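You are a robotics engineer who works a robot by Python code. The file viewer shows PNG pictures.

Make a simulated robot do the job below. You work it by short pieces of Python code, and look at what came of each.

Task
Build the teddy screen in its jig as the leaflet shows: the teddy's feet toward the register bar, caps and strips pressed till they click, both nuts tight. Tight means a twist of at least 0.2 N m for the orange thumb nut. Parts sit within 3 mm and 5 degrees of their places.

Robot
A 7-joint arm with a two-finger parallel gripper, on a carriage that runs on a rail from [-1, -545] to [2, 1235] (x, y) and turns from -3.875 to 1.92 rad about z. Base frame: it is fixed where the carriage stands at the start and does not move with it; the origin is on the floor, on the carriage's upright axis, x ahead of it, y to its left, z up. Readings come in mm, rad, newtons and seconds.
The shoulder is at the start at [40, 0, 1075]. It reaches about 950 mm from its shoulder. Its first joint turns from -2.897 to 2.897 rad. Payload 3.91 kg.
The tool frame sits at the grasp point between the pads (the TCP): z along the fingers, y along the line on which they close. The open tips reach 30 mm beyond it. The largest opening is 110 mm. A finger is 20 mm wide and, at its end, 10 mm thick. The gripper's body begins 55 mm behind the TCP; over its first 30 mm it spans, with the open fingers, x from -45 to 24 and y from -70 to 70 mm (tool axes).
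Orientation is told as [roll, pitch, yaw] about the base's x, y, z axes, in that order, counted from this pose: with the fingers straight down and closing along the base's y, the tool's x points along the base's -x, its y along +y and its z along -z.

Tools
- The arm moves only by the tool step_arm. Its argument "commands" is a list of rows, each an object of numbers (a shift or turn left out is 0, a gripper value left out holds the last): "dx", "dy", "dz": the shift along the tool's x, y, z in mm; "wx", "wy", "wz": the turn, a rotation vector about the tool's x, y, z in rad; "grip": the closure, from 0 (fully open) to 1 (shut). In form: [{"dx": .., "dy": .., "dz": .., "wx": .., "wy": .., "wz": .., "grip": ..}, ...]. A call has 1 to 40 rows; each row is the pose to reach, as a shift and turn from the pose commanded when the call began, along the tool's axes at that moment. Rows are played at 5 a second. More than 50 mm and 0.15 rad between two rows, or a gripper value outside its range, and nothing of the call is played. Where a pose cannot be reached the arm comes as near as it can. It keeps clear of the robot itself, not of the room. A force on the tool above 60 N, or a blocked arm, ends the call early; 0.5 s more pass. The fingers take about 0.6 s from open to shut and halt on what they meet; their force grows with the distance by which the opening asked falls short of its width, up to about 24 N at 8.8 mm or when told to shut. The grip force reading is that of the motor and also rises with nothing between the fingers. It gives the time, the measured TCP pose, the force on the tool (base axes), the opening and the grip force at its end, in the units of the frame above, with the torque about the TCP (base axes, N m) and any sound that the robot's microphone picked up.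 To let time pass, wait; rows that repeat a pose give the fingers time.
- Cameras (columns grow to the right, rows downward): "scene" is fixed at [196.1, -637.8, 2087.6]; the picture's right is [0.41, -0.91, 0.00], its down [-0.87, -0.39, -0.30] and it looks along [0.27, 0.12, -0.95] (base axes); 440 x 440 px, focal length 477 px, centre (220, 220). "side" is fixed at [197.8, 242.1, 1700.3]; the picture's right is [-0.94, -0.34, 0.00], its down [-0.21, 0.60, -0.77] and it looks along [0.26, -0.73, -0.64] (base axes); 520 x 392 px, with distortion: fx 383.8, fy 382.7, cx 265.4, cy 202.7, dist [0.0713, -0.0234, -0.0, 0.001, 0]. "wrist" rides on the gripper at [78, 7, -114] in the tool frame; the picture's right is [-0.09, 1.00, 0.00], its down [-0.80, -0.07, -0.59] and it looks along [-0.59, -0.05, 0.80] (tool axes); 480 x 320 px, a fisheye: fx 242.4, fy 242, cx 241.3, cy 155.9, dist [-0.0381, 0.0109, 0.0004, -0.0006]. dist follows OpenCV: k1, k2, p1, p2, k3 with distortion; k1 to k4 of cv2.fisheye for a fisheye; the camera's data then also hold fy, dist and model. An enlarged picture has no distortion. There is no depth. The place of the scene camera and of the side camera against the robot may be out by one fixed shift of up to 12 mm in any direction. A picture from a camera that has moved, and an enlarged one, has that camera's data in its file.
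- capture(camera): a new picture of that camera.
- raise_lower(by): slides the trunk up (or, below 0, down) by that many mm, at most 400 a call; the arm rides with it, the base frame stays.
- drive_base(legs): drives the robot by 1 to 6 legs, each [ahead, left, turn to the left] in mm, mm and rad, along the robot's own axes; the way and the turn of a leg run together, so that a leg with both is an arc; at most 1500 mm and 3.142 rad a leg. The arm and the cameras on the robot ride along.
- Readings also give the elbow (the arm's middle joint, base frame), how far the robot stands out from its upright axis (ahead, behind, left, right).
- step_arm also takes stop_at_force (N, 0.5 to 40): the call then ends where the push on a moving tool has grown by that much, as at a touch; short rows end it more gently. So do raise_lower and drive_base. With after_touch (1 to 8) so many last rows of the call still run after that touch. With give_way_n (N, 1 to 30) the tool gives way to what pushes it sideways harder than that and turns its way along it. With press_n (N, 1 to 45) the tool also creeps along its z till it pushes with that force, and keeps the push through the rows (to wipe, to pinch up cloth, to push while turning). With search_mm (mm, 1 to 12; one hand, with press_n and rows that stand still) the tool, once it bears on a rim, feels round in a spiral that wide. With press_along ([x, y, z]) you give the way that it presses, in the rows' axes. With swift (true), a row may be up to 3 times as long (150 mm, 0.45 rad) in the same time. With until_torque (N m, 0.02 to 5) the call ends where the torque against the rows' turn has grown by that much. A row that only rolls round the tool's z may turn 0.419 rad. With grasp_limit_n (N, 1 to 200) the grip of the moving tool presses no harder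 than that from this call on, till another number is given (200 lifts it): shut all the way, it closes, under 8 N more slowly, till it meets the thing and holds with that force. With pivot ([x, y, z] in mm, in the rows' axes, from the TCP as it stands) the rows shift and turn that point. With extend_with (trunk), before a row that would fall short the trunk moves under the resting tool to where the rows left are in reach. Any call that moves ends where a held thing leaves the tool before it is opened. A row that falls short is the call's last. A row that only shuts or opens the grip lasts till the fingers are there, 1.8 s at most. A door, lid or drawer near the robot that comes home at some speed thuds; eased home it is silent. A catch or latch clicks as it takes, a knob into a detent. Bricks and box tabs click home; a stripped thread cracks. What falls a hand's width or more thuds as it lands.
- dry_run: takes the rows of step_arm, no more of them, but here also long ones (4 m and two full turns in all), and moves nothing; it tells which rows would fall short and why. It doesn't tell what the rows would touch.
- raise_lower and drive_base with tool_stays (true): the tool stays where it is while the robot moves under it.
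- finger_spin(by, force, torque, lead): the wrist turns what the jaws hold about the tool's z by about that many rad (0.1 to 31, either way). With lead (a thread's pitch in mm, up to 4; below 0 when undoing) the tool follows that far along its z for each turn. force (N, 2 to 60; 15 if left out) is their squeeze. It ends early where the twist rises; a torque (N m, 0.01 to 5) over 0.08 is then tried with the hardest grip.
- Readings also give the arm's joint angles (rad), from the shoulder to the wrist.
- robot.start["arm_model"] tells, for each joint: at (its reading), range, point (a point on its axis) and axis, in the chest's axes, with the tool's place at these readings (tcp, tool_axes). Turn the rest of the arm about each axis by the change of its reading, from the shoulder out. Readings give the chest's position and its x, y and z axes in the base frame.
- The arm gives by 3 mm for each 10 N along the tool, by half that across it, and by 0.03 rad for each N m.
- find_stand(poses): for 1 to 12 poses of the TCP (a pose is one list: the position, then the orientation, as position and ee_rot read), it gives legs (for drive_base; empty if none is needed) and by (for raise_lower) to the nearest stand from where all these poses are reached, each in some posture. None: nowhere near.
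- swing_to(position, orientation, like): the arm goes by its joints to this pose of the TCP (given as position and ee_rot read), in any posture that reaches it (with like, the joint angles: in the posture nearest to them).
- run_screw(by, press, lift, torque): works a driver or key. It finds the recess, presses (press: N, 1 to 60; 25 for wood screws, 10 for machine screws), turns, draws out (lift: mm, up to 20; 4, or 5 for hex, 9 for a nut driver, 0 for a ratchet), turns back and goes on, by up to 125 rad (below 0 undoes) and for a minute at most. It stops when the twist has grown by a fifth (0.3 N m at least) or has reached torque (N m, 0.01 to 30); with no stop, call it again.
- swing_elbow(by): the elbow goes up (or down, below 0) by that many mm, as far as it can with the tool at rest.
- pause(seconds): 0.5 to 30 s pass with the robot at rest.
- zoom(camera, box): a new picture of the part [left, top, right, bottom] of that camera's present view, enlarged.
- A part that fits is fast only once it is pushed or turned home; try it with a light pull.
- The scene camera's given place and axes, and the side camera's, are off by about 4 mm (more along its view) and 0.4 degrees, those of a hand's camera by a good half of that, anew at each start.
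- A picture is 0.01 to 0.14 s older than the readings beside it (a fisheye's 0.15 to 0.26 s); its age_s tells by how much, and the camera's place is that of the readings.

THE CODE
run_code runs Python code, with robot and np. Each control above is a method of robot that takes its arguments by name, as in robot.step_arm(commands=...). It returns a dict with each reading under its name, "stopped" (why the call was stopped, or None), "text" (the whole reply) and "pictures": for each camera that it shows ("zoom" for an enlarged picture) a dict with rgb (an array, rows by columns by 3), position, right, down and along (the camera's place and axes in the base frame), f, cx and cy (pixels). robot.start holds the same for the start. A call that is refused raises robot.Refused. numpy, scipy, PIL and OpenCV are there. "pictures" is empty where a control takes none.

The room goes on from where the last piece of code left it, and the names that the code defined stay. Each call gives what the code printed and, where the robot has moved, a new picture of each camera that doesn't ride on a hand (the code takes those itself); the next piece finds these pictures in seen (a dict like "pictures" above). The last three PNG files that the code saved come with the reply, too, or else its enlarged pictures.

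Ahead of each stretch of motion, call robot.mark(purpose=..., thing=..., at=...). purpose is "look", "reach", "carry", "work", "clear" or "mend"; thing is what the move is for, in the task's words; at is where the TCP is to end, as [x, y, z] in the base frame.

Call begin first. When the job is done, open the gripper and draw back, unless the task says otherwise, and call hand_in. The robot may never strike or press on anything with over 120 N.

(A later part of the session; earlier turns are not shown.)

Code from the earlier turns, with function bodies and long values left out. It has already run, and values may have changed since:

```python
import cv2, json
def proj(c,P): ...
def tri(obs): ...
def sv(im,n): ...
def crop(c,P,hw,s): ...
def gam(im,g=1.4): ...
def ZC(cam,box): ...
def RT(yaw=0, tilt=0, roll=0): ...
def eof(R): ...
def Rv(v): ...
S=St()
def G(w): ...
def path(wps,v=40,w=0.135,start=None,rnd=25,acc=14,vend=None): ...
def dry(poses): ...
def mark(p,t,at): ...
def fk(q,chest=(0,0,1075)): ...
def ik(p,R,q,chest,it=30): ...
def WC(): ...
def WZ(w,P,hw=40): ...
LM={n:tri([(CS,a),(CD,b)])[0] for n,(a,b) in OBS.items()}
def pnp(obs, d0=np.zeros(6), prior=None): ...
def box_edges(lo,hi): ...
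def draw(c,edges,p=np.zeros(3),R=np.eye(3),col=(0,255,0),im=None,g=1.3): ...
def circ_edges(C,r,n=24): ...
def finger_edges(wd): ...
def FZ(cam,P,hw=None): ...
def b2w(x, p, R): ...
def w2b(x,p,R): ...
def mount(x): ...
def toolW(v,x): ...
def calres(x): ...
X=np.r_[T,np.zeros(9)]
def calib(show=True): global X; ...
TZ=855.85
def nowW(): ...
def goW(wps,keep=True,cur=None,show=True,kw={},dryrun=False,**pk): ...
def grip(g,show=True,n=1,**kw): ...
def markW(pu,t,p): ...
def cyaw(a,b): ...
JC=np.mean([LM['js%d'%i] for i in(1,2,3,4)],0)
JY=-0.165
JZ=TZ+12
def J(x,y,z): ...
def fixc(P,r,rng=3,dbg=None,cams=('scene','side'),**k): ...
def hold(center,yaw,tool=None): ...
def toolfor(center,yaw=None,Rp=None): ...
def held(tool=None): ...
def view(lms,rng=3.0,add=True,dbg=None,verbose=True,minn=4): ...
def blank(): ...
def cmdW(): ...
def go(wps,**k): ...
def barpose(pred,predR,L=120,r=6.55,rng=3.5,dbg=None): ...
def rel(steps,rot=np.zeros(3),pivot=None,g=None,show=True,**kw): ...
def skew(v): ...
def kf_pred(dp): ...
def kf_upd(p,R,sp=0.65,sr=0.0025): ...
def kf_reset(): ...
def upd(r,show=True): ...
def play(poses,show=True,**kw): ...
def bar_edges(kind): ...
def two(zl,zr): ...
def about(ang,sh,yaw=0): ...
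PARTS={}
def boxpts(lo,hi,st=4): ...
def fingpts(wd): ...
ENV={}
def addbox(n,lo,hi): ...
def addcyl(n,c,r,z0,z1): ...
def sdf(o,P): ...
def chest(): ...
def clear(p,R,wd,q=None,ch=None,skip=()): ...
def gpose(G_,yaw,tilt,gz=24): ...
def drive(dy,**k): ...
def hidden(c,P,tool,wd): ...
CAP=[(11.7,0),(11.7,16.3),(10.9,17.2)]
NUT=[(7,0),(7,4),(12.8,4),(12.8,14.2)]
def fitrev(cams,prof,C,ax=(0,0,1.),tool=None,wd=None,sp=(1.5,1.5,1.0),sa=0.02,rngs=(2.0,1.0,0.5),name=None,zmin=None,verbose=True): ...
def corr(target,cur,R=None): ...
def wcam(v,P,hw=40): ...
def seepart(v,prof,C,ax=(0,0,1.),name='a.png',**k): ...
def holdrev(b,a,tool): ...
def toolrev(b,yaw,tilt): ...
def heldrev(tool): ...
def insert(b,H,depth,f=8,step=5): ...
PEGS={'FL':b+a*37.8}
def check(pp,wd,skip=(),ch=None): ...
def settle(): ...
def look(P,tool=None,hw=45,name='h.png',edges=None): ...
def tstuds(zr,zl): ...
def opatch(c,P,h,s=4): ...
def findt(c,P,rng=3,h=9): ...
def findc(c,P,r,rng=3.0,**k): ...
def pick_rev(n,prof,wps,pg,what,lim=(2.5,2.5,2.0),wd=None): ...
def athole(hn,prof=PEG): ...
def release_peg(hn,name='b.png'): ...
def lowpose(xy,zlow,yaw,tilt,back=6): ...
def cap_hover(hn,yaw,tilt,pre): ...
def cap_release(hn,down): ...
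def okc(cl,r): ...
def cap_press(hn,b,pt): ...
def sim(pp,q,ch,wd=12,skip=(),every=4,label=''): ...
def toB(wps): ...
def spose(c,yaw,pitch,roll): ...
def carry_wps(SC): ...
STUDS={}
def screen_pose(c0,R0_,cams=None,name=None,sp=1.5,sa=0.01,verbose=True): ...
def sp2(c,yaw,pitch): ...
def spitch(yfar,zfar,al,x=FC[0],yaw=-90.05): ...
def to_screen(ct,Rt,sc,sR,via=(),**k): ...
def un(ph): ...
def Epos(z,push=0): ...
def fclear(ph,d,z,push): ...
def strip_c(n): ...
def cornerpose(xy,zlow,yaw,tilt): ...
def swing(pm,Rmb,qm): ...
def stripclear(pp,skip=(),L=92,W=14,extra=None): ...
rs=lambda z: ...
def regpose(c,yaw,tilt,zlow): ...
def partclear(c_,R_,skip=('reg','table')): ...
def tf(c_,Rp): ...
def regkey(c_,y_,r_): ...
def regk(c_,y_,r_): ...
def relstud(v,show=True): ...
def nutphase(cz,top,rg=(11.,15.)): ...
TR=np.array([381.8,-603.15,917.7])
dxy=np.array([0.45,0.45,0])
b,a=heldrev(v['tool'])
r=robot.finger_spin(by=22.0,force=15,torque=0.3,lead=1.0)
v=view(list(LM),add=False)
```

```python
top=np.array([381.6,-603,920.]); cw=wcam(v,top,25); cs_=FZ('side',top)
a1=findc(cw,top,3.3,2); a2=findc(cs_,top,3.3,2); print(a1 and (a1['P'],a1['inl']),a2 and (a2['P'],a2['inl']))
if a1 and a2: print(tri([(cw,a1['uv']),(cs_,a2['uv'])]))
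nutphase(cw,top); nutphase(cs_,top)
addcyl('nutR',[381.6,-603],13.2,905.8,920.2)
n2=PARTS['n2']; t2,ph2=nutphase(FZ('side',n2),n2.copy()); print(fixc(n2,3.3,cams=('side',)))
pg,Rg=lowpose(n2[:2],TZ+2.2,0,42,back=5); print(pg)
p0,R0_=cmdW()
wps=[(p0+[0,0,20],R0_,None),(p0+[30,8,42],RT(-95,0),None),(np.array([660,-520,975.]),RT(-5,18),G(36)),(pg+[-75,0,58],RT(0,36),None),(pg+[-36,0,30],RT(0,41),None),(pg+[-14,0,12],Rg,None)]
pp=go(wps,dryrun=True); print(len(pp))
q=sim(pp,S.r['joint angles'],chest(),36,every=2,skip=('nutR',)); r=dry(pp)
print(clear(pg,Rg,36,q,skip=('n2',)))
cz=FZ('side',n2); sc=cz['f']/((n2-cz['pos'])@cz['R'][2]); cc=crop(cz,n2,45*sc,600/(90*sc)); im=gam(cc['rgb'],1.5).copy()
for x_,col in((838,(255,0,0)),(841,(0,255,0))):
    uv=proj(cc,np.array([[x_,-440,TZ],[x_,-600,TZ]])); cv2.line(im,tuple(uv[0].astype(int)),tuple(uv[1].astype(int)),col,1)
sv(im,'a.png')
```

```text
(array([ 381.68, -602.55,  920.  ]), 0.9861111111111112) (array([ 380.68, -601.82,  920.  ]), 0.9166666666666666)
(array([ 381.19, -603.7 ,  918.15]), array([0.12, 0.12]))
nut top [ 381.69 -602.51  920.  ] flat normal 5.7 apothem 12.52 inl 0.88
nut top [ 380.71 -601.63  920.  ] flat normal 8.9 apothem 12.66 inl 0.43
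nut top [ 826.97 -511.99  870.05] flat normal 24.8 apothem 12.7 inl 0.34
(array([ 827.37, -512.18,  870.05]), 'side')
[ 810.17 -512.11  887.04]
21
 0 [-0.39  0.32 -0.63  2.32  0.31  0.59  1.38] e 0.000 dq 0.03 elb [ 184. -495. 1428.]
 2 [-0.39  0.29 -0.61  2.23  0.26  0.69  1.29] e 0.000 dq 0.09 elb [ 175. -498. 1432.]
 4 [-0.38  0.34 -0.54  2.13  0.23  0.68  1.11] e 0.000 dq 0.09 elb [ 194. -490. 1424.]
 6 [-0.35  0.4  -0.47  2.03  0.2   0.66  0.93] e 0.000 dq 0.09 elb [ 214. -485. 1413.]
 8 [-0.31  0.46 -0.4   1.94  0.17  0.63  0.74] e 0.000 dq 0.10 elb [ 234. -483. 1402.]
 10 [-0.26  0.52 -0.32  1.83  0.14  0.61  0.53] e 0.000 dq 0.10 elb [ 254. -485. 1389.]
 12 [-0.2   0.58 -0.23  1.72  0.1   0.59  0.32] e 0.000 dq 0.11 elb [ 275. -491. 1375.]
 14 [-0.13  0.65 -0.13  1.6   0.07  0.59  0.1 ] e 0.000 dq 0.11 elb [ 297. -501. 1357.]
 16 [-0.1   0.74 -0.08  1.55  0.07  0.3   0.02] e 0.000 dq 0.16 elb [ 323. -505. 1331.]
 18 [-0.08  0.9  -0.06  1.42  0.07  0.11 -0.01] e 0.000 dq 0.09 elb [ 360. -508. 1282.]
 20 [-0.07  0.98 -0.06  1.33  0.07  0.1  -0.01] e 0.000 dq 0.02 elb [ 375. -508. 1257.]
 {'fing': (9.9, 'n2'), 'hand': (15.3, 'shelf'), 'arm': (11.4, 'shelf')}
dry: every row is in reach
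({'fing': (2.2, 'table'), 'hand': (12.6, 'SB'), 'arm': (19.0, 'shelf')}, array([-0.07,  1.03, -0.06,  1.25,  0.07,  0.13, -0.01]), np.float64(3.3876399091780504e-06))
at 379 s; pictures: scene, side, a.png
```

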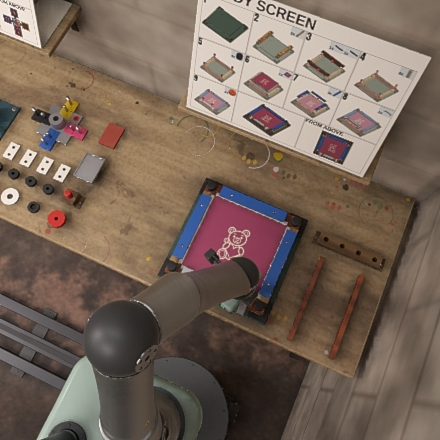

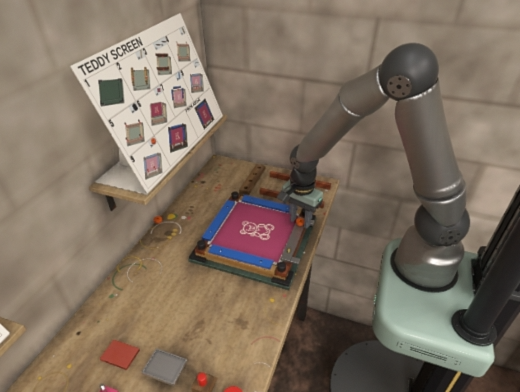

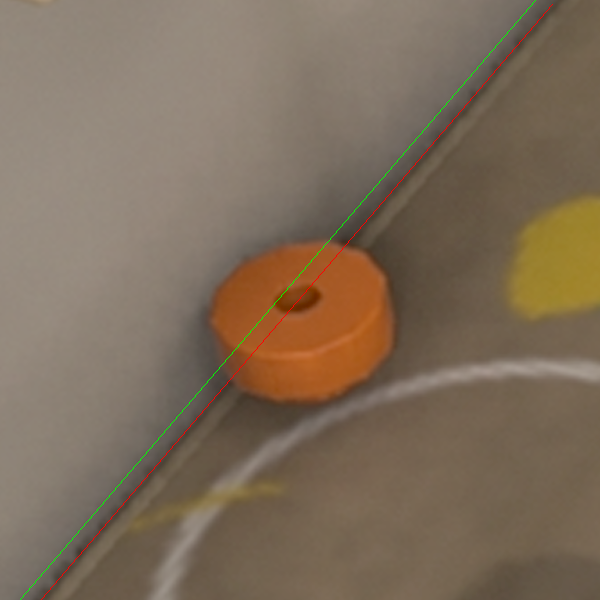

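```python
for n in('Lnear','Lfar','Bl','Br','Rnear','Rfar'): print(n,fixc(np.r_[STUDS[n][:2],905.6],3.75))
markW('clear','orange thumb nut',p0+[0,0,40])
wps1=wps[:4]
pp=go(wps1,dryrun=True); 
play(pp[:3],show=False) if False else None
markW('reach','orange thumb nut',pg)
cl=check(pp,38,skip=('nutR',)); r=dry(pp)
if okc(cl,r):
    play(pp); settle(); v=view(list(LM),add=False)
    look(n2,hw=45)
```

```text
Lnear (array([ 441.76, -422.08,  905.61]), 'both 0.14')
Lfar (array([ 561.73, -422.08,  905.71]), 'both 0.16')
Bl (array([ 621.73, -482.77,  905.78]), 'both 0.15')
Br (array([ 621.99, -602.85,  905.64]), 'both 0.13')
Rnear (array([ 441.26, -662.71,  905.25]), 'both 0.16')
Rfar (array([ 561.15, -664.2 ,  905.74]), 'both 0.14')
clearance {'fing': (15.5, 'regbar'), 'hand': (15.3, 'shelf'), 'arm': (18.6, 'shelf')} ik 0.0 [-0.09  0.78 -0.06  1.53  0.06  0.2  -0.01]
dry: every row is in reach
time_s: 381.3 | position: [406.9, -586.6, 974.3] | ee_rot: [-0.082, -0.015, -1.564] | ft_force: [-1.3, 0.6, -0.2] | torque: [0.0, -0.06, 0.01] | gripper_width: 35.7 | finger_force: 0.0 | joint angles: [-0.384, 0.304, -0.597, 2.206, 0.197, 0.771, 1.227] | elbow: [180.5, -496.5, 1429.6] | heard: pop, pop | stops so far: 1, the hardest at 62 N | stopped in row 6: the force on the tool passed its limit at 62 N (the readings are from after the stop); the commanded pose is now the measured one
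   meas-cmd [16.7  8.8 39.6] [ 0.67  4.43 16.37] W [ 398.48 -593.07  981.79]
STOPPED: stopped in row 6: the force on the tool passed its limit at 62 N (the readings are from after the stop); the commanded pose is now the measured one
used ['r1', 'T3', 'T4', 'T5', 'T10', 'T11', 'T13', 'hBr'] res 1.31
tool by view [ 398.59 -592.74  980.09] [ -4.3   -1.02 -89.79] | view-reading [-0.5   0.03 -0.8 ] [-0.08  0.02 -0.14] | view-cmd [ 0.1   0.33 -1.7 ] [-0.14 -0.44 -0.07]
at 382 s; hardest force stop 62 N; pictures: scene, side, h.png
```

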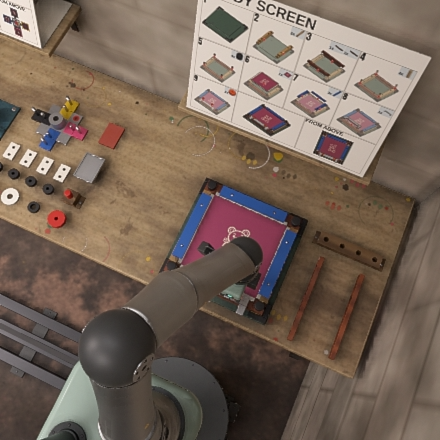

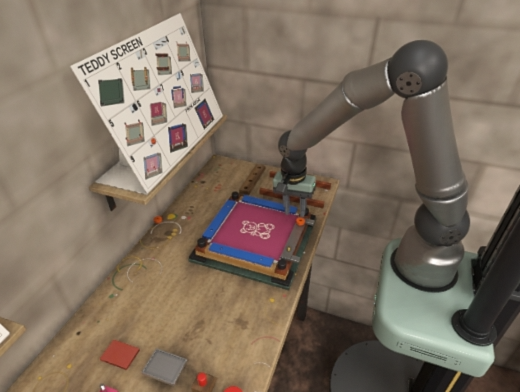

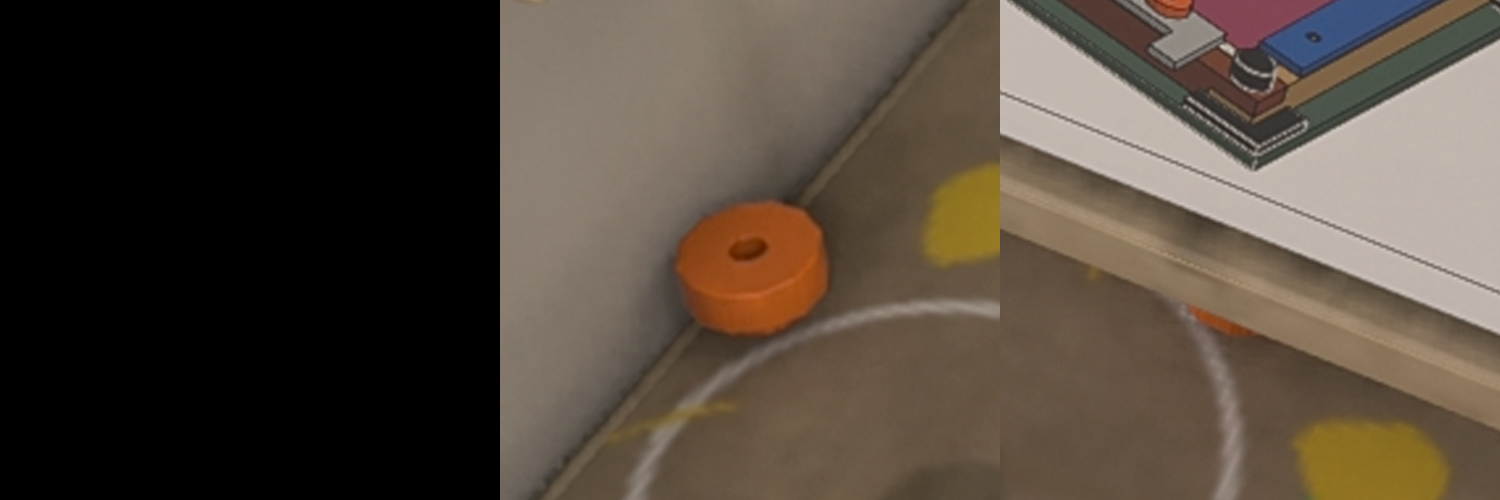

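```python
for p,R,g in pp[:8]: print(b2w(X,p,R)[0],np.degrees(eof(R)),round((1-g)*110,1))
out=[]
for cam in('side','scene'):
    P=np.array([501,-543,900.]); cz=ZC(cam,None) if False else None
z1=robot.zoom(camera='side',box=[180,175,335,300])['pictures']['zoom']['rgb']
z2=robot.zoom(camera='scene',box=[150,170,320,335])['pictures']['zoom']['rgb']
print(z1.shape,z2.shape)
w=WC()
sv(cv2.resize(gam(w['rgb'],1.3),(1200,800),interpolation=cv2.INTER_CUBIC),'c.png')
def big(cam,cx,cy,hw,n=3):
    rows=[]
    xs=np.linspace(cx-hw,cx+hw,n+1); ys=np.linspace(cy-hw*.8,cy+hw*.8,n+1)
    for j in range(n):
        rows.append(np.hstack([cv2.resize(robot.zoom(camera=cam,box=[float(xs[i]),float(ys[j]),float(xs[i+1]),float(ys[j+1])])['pictures']['zoom']['rgb'],(500,400)) for i in range(n)]))
    return np.vstack(rows)
sv(cv2.resize(gam(z1,1.3),None,fx=2.3,fy=2.3,interpolation=cv2.INTER_CUBIC),'a.png'); sv(cv2.resize(gam(z2,1.3),None,fx=2.3,fy=2.3,interpolation=cv2.INTER_CUBIC),'b.png')
```

```text
[ 381.99 -601.79  951.39] [  -0.23   -0.91 -105.96] 0.0
[ 388.5  -600.05  966.89] [  -0.19   -0.7  -103.54] 0.0
[ 407.74 -594.91  980.86] [  0.01  -0.14 -96.39] 0.1
[ 428.48 -588.88  983.58] [  0.94  -0.98 -88.89] 2.4
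[ 449.29 -582.69  982.81] [  1.91  -2.35 -81.44] 5.4
[ 470.09 -576.5   982.04] [  2.69  -3.84 -74.01] 8.5
[ 490.9  -570.31  981.27] [  3.28  -5.41 -66.59] 11.5
[ 511.7  -564.12  980.5 ] [  3.65  -7.05 -59.15] 14.5
(392, 520, 3) (440, 440, 3)
at 382 s; pictures: c.png, a.png, b.png
```

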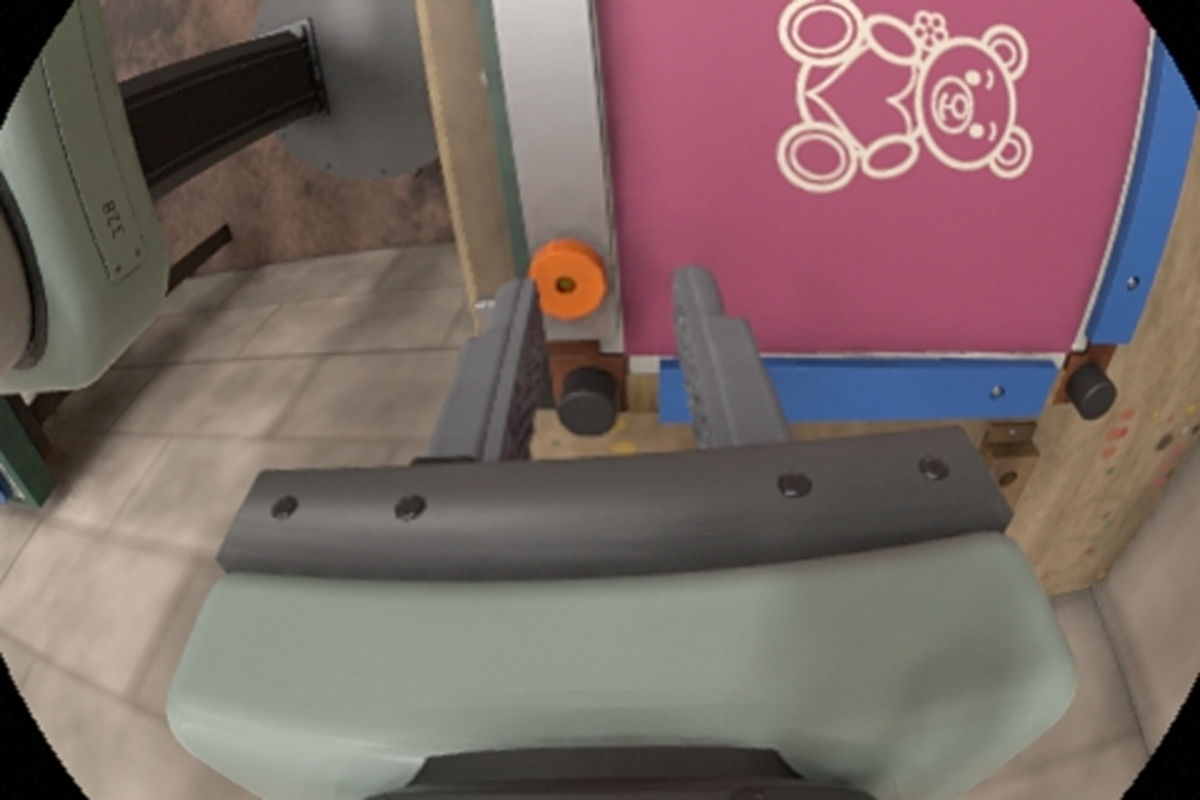

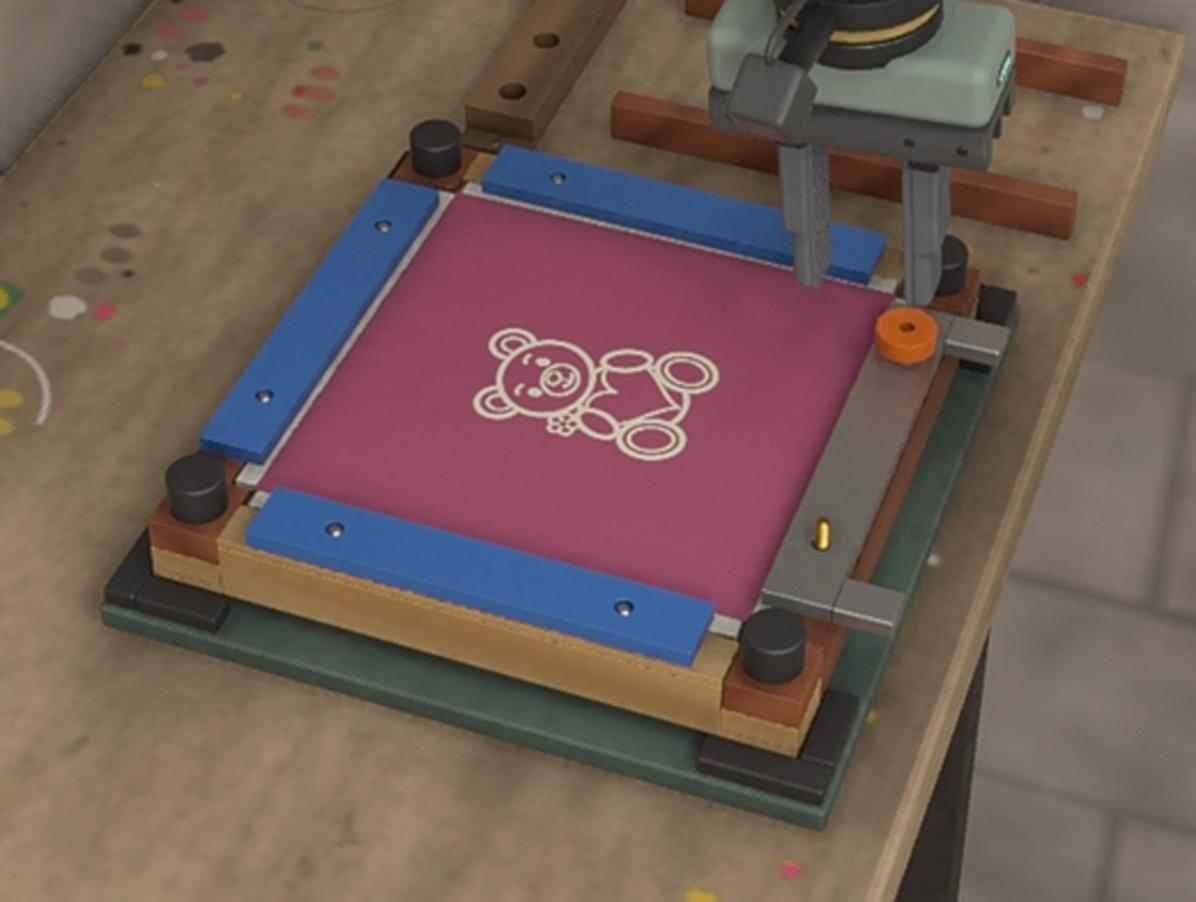

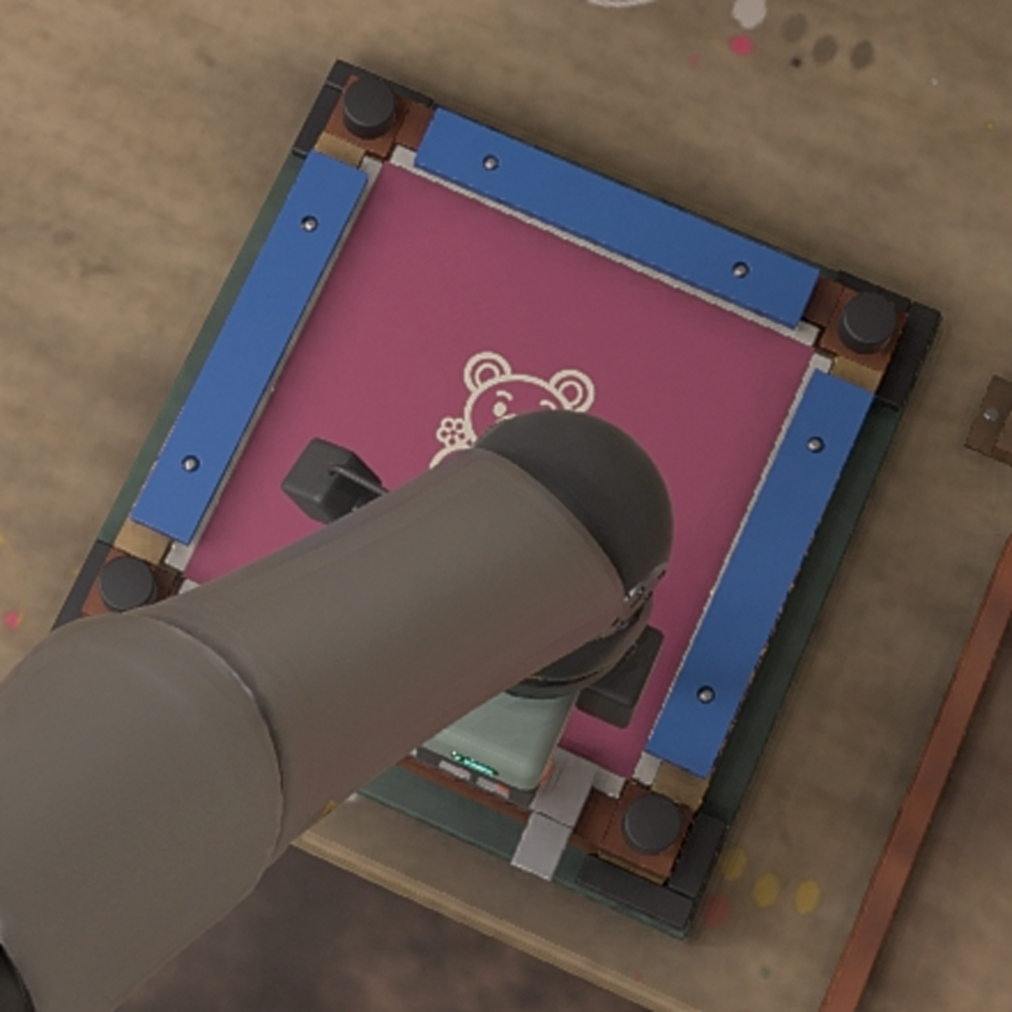

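```python
S.g=G(S.r['gripper_width']); print(S.g,CAP,PEGS)
for n in('Lnear','Lfar','Bl','Br','Rnear','Rfar'): print(n,fixc(np.r_[STUDS[n][:2],905.6],3.75))
ims=[]
for n,(sx,sy) in dict(FL=(-1,1),BL=(1,1),BR=(1,-1),FR=(-1,-1)).items():
    C=np.array([501.4+120*sx,-542.7+120*sy,897.85]); 
    cams=[FZ(cc,C+[0,0,9]) for cc in('side','scene')]
    print(n,end=' '); b,a=fitrev(cams,CAP,C,sp=(1.5,1.5,1.5),sa=0.02,tool=v['tool'],name='tmp.png')
    row=[]
    for cz in cams:
        P=C+[0,0,4]; sc=cz['f']/((P-cz['pos'])@cz['R'][2]); cc=crop(cz,P,32*sc,400/(64*sc)); row.append(cv2.resize(gam(cc['rgb'],1.7),(400,400)))
    ims.append(np.vstack(row))
blank(); sv(np.hstack(ims),'b.png')
```

```text
0.6818181818181819 [(11.7, 0), (11.7, 16.3), (10.9, 17.2)] {'FL': array([ 381.34, -422.4 ,  909.51]), 'FR': array([ 380.94, -663.41,  910.2 ]), 'BL': array([ 621.16, -424.62,  909.48]), 'BR': array([ 621.41, -663.73,  909.62])}
Lnear (array([ 442.61, -421.06,  905.6 ]), 'scene')
Lfar (array([ 563.39, -421.66,  905.6 ]), 'scene')
Bl (array([ 622.66, -483.28,  905.6 ]), 'scene')
Br (array([ 620.77, -604.12,  907.65]), 'both 0.15')
Rnear (array([ 440.94, -662.05,  905.6 ]), 'scene')
Rfar (array([ 560.68, -663.9 ,  905.97]), 'both 0.14')
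FL fit bottom [ 380.95 -421.34  902.06] axis lean deg [-0.06 -5.26] n [108, 92] med [0.11, 0.11]
BL fit bottom [ 621.07 -424.1   904.96] axis lean deg [-2.16 -0.13] n [138, 139] med [0.05, 0.08]
BR fit bottom [ 620.75 -664.    897.96] axis lean deg [ 0.43 -0.26] n [153, 148] med [0.05, 0.13]
FR fit bottom [ 380.97 -662.37  898.8 ] axis lean deg [0.18 1.78] n [73, 134] med [0.05, 0.22]
at 382 s; pictures: tmp.png, a.png, b.png
```

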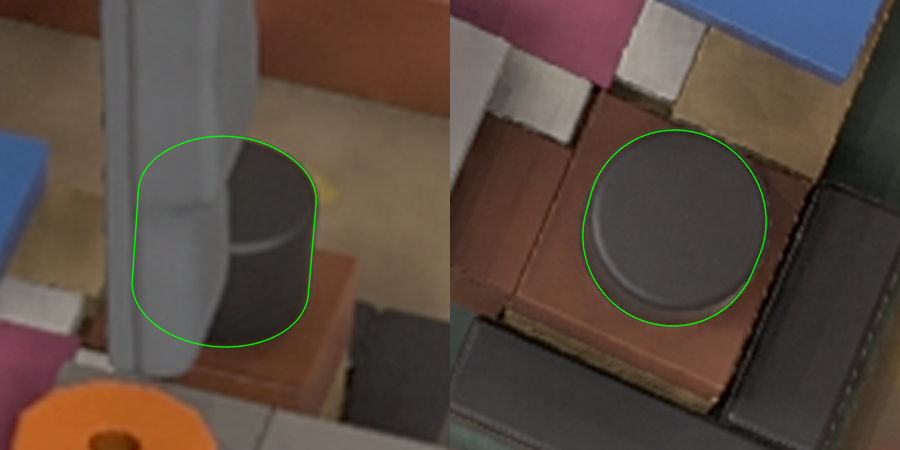

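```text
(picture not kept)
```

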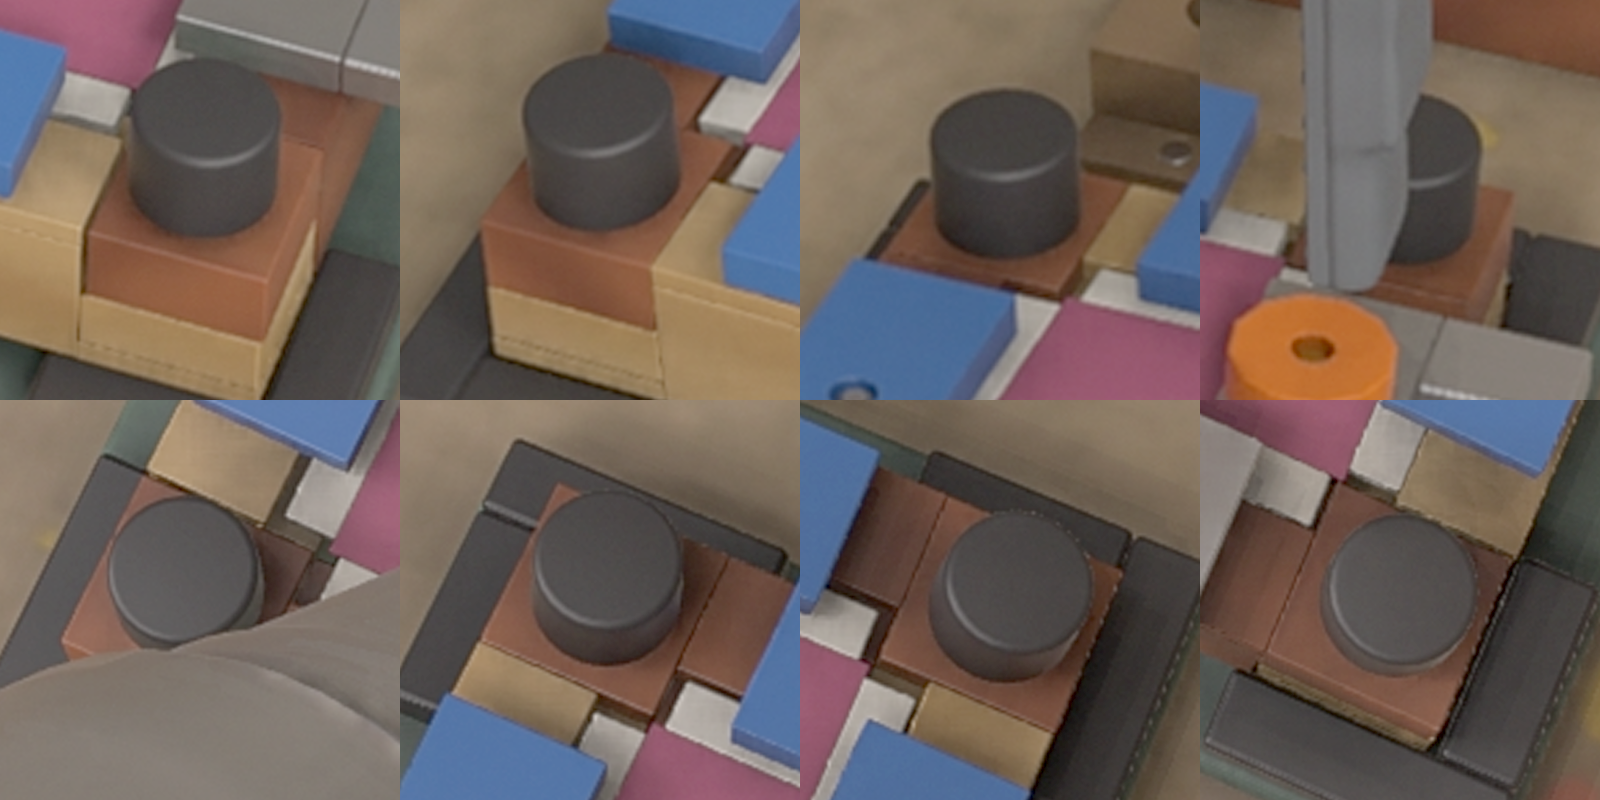

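```python
def fix3(P,r,zs=(0,3,6,9),cams=('scene','side')):
    best=None
    for dz in zs:
        Q,w_=fixc(np.array(P)+[0,0,dz],r,rng=3,cams=cams)
        if Q is not None and w_.startswith('both'):
            Q2,w2=fixc(Q,r,rng=1.5,cams=cams)
            if Q2 is not None and w2.startswith('both'): return Q2,w2
        if Q is not None and best is None: best=(Q,w_)
    return best
def survey(tool=None,caps=True):
    H={}
    for n in('Lnear','Lfar','Bl','Br','Rfar','Rnear'):
        H[n]=fix3(np.r_[STUDS[n][:2],905.7],3.75); print(n,H[n])
    if caps:
        for n,(sx,sy) in dict(FL=(-1,1),BL=(1,1),BR=(1,-1),FR=(-1,-1)).items():
            print('cap',n,fix3([501.3+120*sx,-542.9+120*sy,915.],11.0))
    return H
H=survey()
print('nut',fix3([381.5,-602.8,919.8],3.3,cams=('side',)))
w=wcam(v,np.array([381.5,-602.8,920.]),30); a1=findc(w,np.array([381.5,-602.8,921.]),3.3,3); print(a1 and a1['P'])
ims=[]
for P in([621,-423,880],[381,-423,880],[501,-423,885]):
    P=np.array(P,float); cz=FZ('side',P); sc=cz['f']/((P-cz['pos'])@cz['R'][2]); cc=crop(cz,P,45*sc,540/(90*sc)); ims.append(cv2.resize(gam(cc['rgb'],1.9),(540,540)))
sv(np.hstack(ims),'b.png')
ims=[]
for P in([621,-423,880],[381,-423,880],[621,-663,880],[381,-663,880]):
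    P=np.array(P,float); cz=FZ('scene',P); sc=cz['f']/((P-cz['pos'])@cz['R'][2]); cc=crop(cz,P,45*sc,420/(90*sc)); ims.append(cv2.resize(gam(cc['rgb'],1.9),(420,420)))
sv(np.hstack(ims),'c.png'); blank()
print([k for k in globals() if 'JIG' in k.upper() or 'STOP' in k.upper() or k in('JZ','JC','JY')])
```

```text
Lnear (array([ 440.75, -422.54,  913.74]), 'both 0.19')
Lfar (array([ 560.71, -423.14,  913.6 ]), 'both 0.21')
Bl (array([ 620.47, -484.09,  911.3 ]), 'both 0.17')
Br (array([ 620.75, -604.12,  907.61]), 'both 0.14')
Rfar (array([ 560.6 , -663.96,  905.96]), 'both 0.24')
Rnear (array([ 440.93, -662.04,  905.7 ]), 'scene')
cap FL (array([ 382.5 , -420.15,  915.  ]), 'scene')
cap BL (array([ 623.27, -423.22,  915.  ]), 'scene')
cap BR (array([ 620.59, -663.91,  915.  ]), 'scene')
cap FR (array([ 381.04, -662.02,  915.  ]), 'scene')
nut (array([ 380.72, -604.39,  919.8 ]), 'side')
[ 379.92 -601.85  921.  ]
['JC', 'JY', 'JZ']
at 382 s; pictures: b.png, c.png, a.png
```

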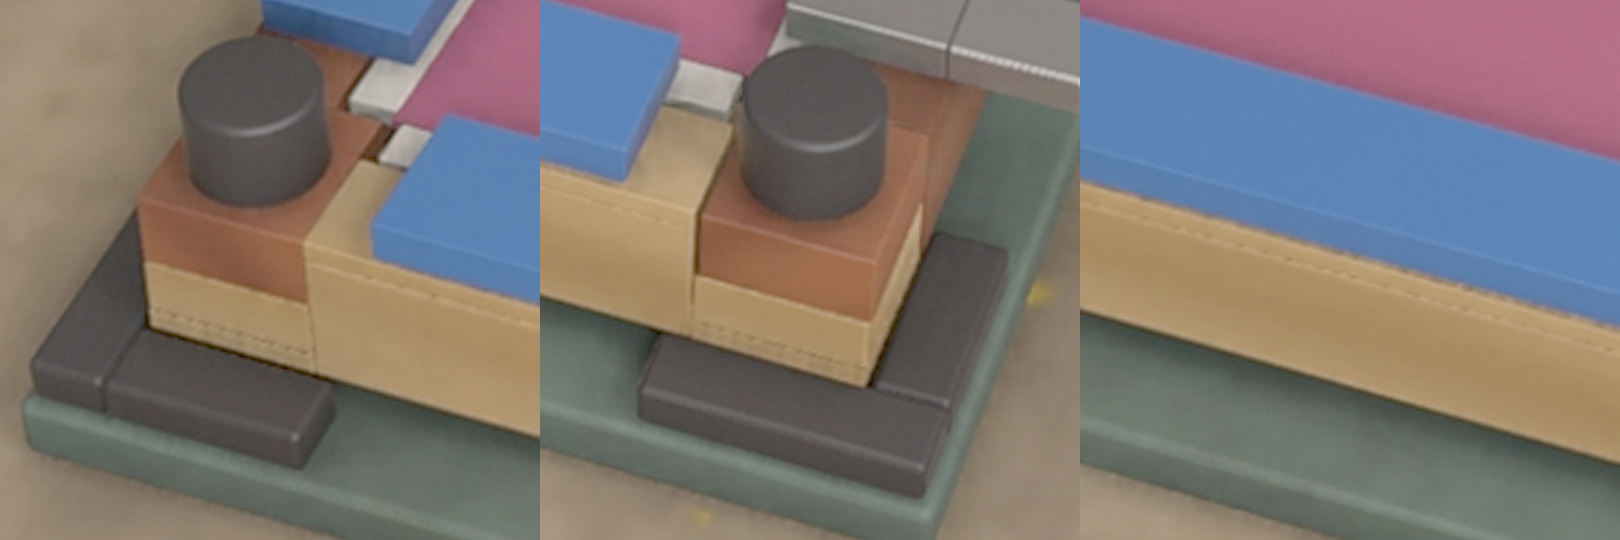

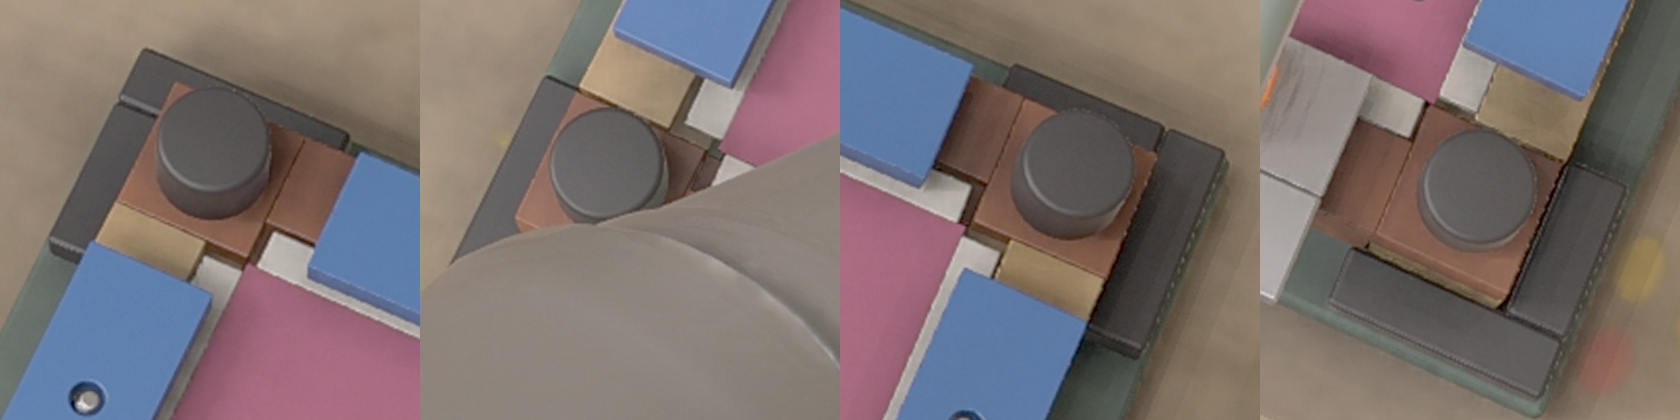

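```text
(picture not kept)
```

```python
print(JC,JY,JZ)
ax=Rv([np.radians(1.9),0,0])@[0,0,1.]; print(ax)
C=np.array([380.8,-422.2,905.9])
for k_ in('hLf','hLn','hBl','hRn','hBr','tl'): LM.pop(k_,None)
v=view(list(LM),add=False)
cams=[FZ(cc,C+[0,0,9]) for cc in('side','scene')]
bFL,a=fitrev(cams,CAP,C,ax=ax,sp=(1.5,1.5,.2),sa=0.001,tool=v['tool'],name='a.png')
cams=[FZ('side',C+[0,0,9])]
b2,a=fitrev(cams,CAP,C,ax=ax,sp=(1.5,1.5,.1),sa=0.001,tool=v['tool'])
C=np.array([620.6,-423.3,905.7]); cams=[FZ(cc,C+[0,0,9]) for cc in('side','scene')]
bBL,a=fitrev(cams,CAP,C,ax=ax,sp=(1.5,1.5,.5),sa=0.001,tool=v['tool'],name='b.png')
```

```text
[ 500.87 -542.7   874.4 ] -0.165 867.85
[ 0.   -0.03  1.  ]
used ['r1', 'T3', 'T4', 'T5', 'T10', 'T11', 'T13'] res 0.14
tool by view [ 398.66 -593.53  979.94] [ -4.28  -0.97 -89.73] | view-reading [-0.42 -0.75 -0.95] [-0.03  0.   -0.08] | view-cmd [ 0.18 -0.46 -1.85] [-0.08 -0.46 -0.01]
fit bottom [ 381.14 -421.75  907.07] axis lean deg [ 0.  -1.9] n [150, 117] med [0.08, 0.25]
fit bottom [ 381.28 -422.73  905.9 ] axis lean deg [ 0.  -1.9] n [145] med [0.06]
fit bottom [ 620.72 -424.09  905.36] axis lean deg [-0.  -1.9] n [154, 142] med [0.04, 0.15]
at 382 s; pictures: a.png, b.png
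```

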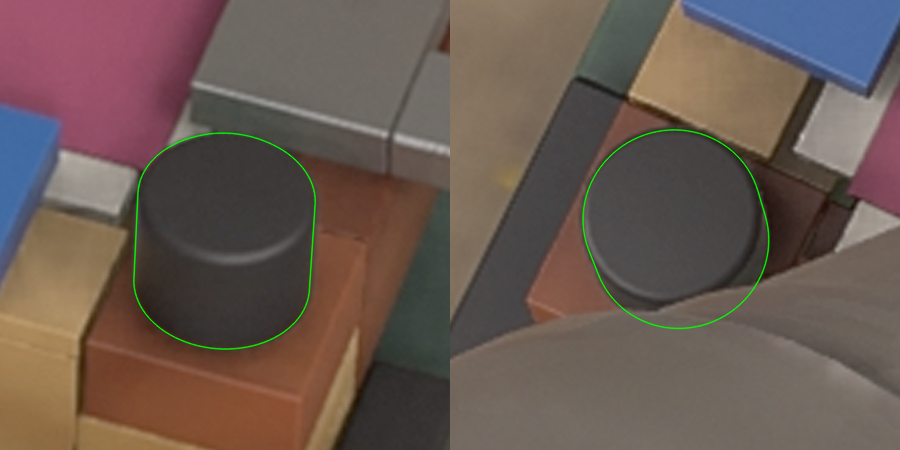

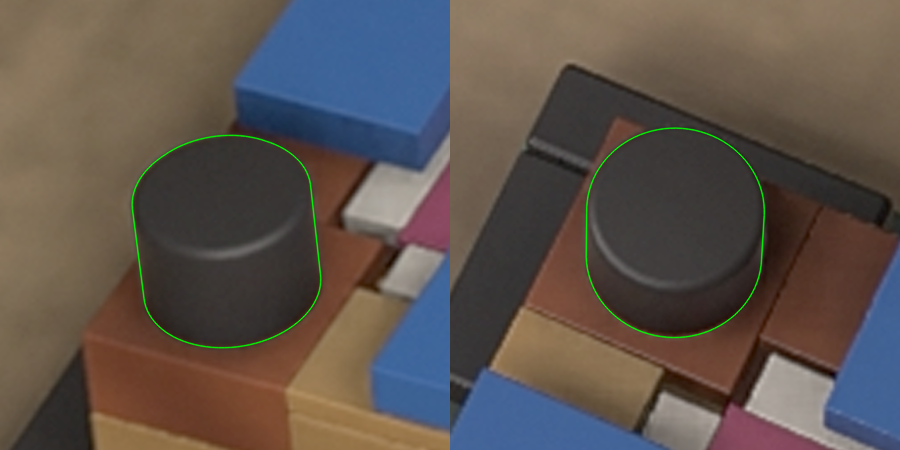

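```python
ENV0={k:ENV[k] for k in ENV}
addcyl('capFL',[381.1,-422.3],11.8,898,924); addcyl('capBL',[620.7,-424.3],11.8,898,923); addcyl('ts1',[381.3,-483],3,898,924.5); addcyl('nutR',[380.8,-603],13.2,905.8,922.5)
addbox('SL',[408.7,-437,897.85],[593.5,-408.5,914.2]); addbox('regbar',[367,-635,897.85],[395.3,-451,913])
pg=np.array([381.1,-422.4,943.8]); Rg=RT(-90,0)
p0,R0_=cmdW()
wps=[(pg+[0,-15,30],Rg,G(33)),(pg+[0,0,22],Rg,G(33)),(pg+[0,0,14],Rg,G(33))]
pp=go(wps,dryrun=True,rnd=12); print(len(pp),[round((1-g)*110) for _,_,g in pp])
cl=check(pp,33); r=dry(pp); print(clear(pg,Rg,33))
if okc(cl,r):
    markW('mend','frame corner cap',pg)
    play(pp); settle(); v=view(list(LM),add=False); print('target',pg)
    b,a=seepart(v,CAP,bFL,ax=ax,sp=(1.5,1.5,1),sa=0.002)
    look(bFL+[0,0,8],hw=45)
```

```text
8 [35, 35, 34, 34, 33, 33, 33, 33]
clearance {'fing': (6.0, 'capFL'), 'hand': (88.8, 'capFL'), 'arm': (188.8, 'capFL')} ik 0.0 [-0.74  0.3  -0.47  2.28  0.23  0.6   1.66]
dry: every row is in reach
({'fing': (1.1, 'SL'), 'hand': (74.8, 'capFL')}, None, 0)
time_s: 384.0 | position: [387.5, -415.0, 949.8] | ee_rot: [0.009, -0.005, -1.568] | ft_force: [0.1, 0.2, 0.1] | torque: [0.0, 0.0, 0.02] | gripper_width: 33.0 | finger_force: 0.0 | joint angles: [-0.731, 0.29, -0.463, 2.293, 0.218, 0.593, 1.677] | elbow: [153.5, -446.8, 1435.1] | stops so far: 1, the hardest at 62 N
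   meas-cmd [-1.73  0.95 -0.57] [-0.31 -0.48  0.06] W [ 379.37 -421.45  957.24]
used ['T0', 'T1', 'T5', 'T6', 'T11', 'T13'] res 0.04
tool by view [ 379.09 -422.2   956.54] [  0.39  -0.28 -89.88] | view-reading [-0.29 -0.65 -0.59] [0.03 0.09 0.07] | view-cmd [-0.91 -0.37 -0.76] [-0.16 -0.2   0.07]
target [ 381.1 -422.4  943.8]
fit bottom [ 380.87 -420.74  908.18] axis lean deg [ 0.  -1.9] n [152, 148, 8] med [0.17, 0.08, 0.38]
at 385 s; pictures: scene, side, a.png, h.png
```

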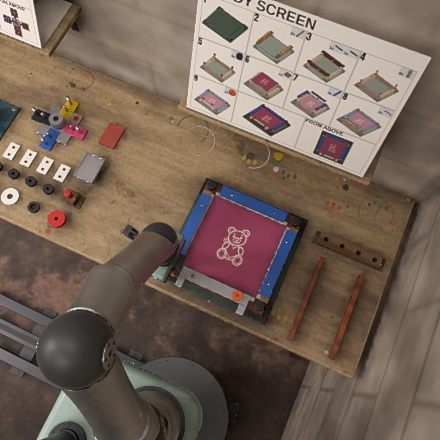

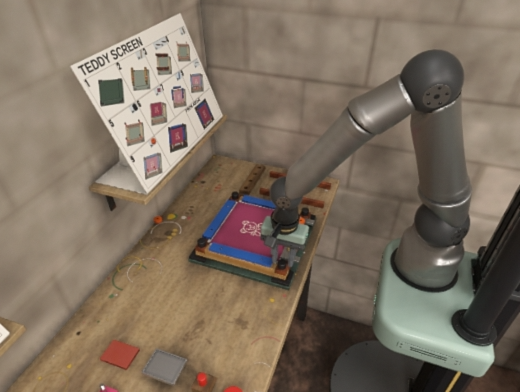

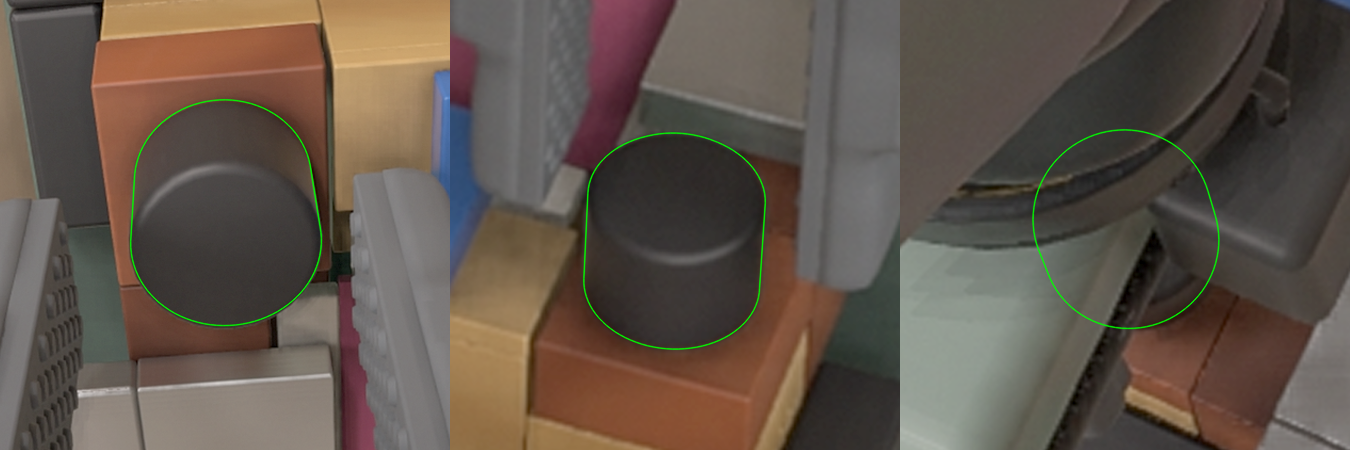

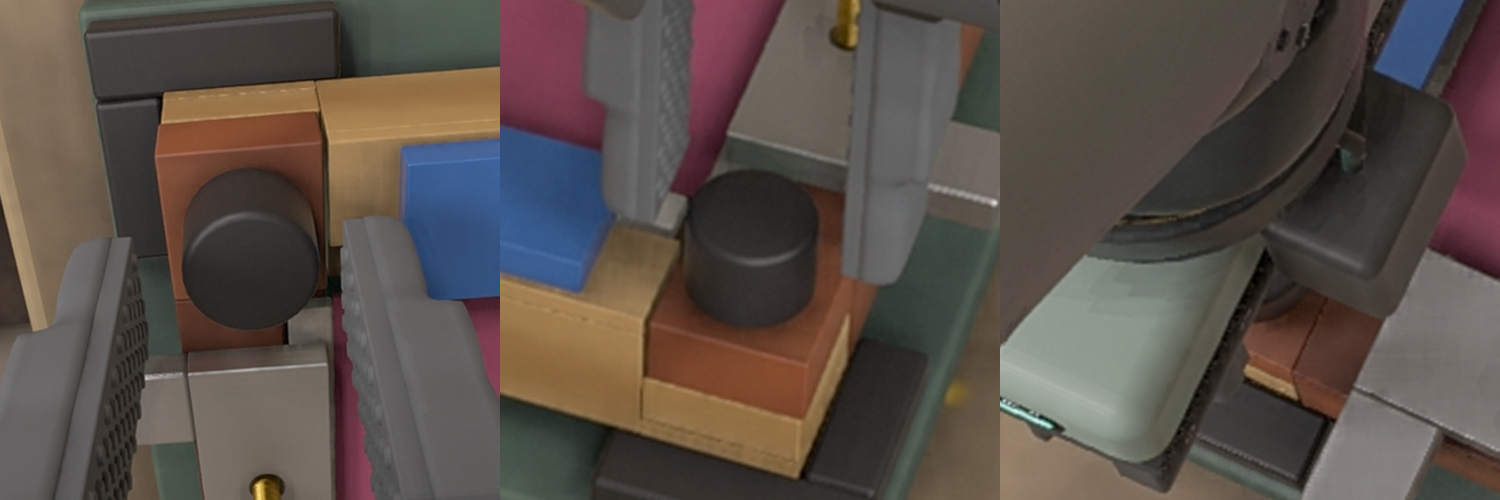

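```python
d_=np.array([380.95,-422.0,944.3])-v['tool'][0]; print(d_)
r=rel([d_*[1,1,.2],d_*[1,1,.6],d_],stop_at_force=3)
r=grip(1.0)
r=rel([[0,-.7,0.3],[0,-1.5,0.3],[0,-1.6,-1.5],[0,-1.3,-3.5],[0,-.9,-5.5],[0,-.6,-7.3],[0,-.5,-8.3]],stop_at_force=8)
print(r.get('heard'))
r=settle(); print(r.get('mean force'))
v=view(list(LM),add=False)
for n in('Lnear','Lfar','Bl','Br','Rfar','Rnear'): print(n,fix3(np.r_[STUDS[n][:2],905.7],3.75))
look(np.array([381,-422,900.]),hw=45)
```

```text
[  1.86   0.2  -12.24]
time_s: 385.5 | position: [389.3, -417.1, 937.7] | ee_rot: [0.009, -0.005, -1.566] | ft_force: [-0.5, -1.1, 1.8] | torque: [-0.05, -0.02, -0.02] | gripper_width: 33.1 | finger_force: 0.0 | joint angles: [-0.707, 0.325, -0.445, 2.295, 0.248, 0.56, 1.644] | elbow: [167.5, -441.7, 1425.0] | stops so far: 1, the hardest at 62 N
   meas-cmd [-0.68 -1.91  0.08] [-0.18 -0.29  0.12] W [ 381.16 -423.55  945.14]
time_s: 386.0 | position: [389.1, -417.1, 937.7] | ee_rot: [0.005, -0.005, -1.567] | ft_force: [-1.3, 0.2, 0.2] | mean force: [-0.61, -0.15, 0.28] | torque: [-0.02, 0.01, 0.0] | gripper_width: 23.0 | finger_force: 23.9 | joint angles: [-0.707, 0.325, -0.445, 2.295, 0.248, 0.562, 1.646] | elbow: [167.5, -441.7, 1425.0] | stops so far: 1, the hardest at 62 N
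   meas-cmd [-0.6  -1.14  0.09] [-0.13  0.02  0.02] W [ 380.96 -423.55  945.14]
time_s: 387.6 | position: [388.7, -418.1, 934.4] | ee_rot: [0.005, -0.003, -1.567] | ft_force: [-0.8, 1.9, -0.1] | torque: [0.0, 0.06, 0.03] | gripper_width: 23.0 | finger_force: 24.0 | joint angles: [-0.7, 0.326, -0.442, 2.297, 0.253, 0.559, 1.637] | elbow: [164.9, -444.6, 1423.2] | heard: snap | stops so far: 1, the hardest at 62 N | stopped in row 5: the force on the tool changed by as much as was asked; the commanded pose now lies on the row's line, as far along as the tool got
   meas-cmd [-1.   -2.14 -3.21] [-0.01  0.02  0.02] W [ 380.56 -424.55  941.84]
STOPPED: stopped in row 5: the force on the tool changed by as much as was asked; the commanded pose now lies on the row's line, as far along as the tool got
snap
[-1.96, 1.86, -0.05]
used ['T0', 'T1', 'T5', 'T6', 'T11', 'T13'] res 0.11
tool by view [ 381.45 -424.32  942.77] [  0.3   -0.23 -89.82] | view-reading [0.79 0.44 0.93] [-0.04 -0.05  0.07] | view-cmd [0.89 0.24 0.93] [-0.04 -0.05  0.07]
Lnear (array([ 442.15, -425.08,  911.7 ]), 'side')
Lfar (array([ 561.56, -423.73,  913.64]), 'both 0.24')
Bl (array([ 621.07, -484.28,  911.47]), 'both 0.16')
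Br (array([ 621.01, -604.32,  907.79]), 'both 0.16')
Rfar (array([ 560.76, -664.18,  905.81]), 'both 0.18')
Rnear (array([ 440.95, -662.52,  905.7 ]), 'scene')
at 388 s; pictures: scene, side, h.png
```

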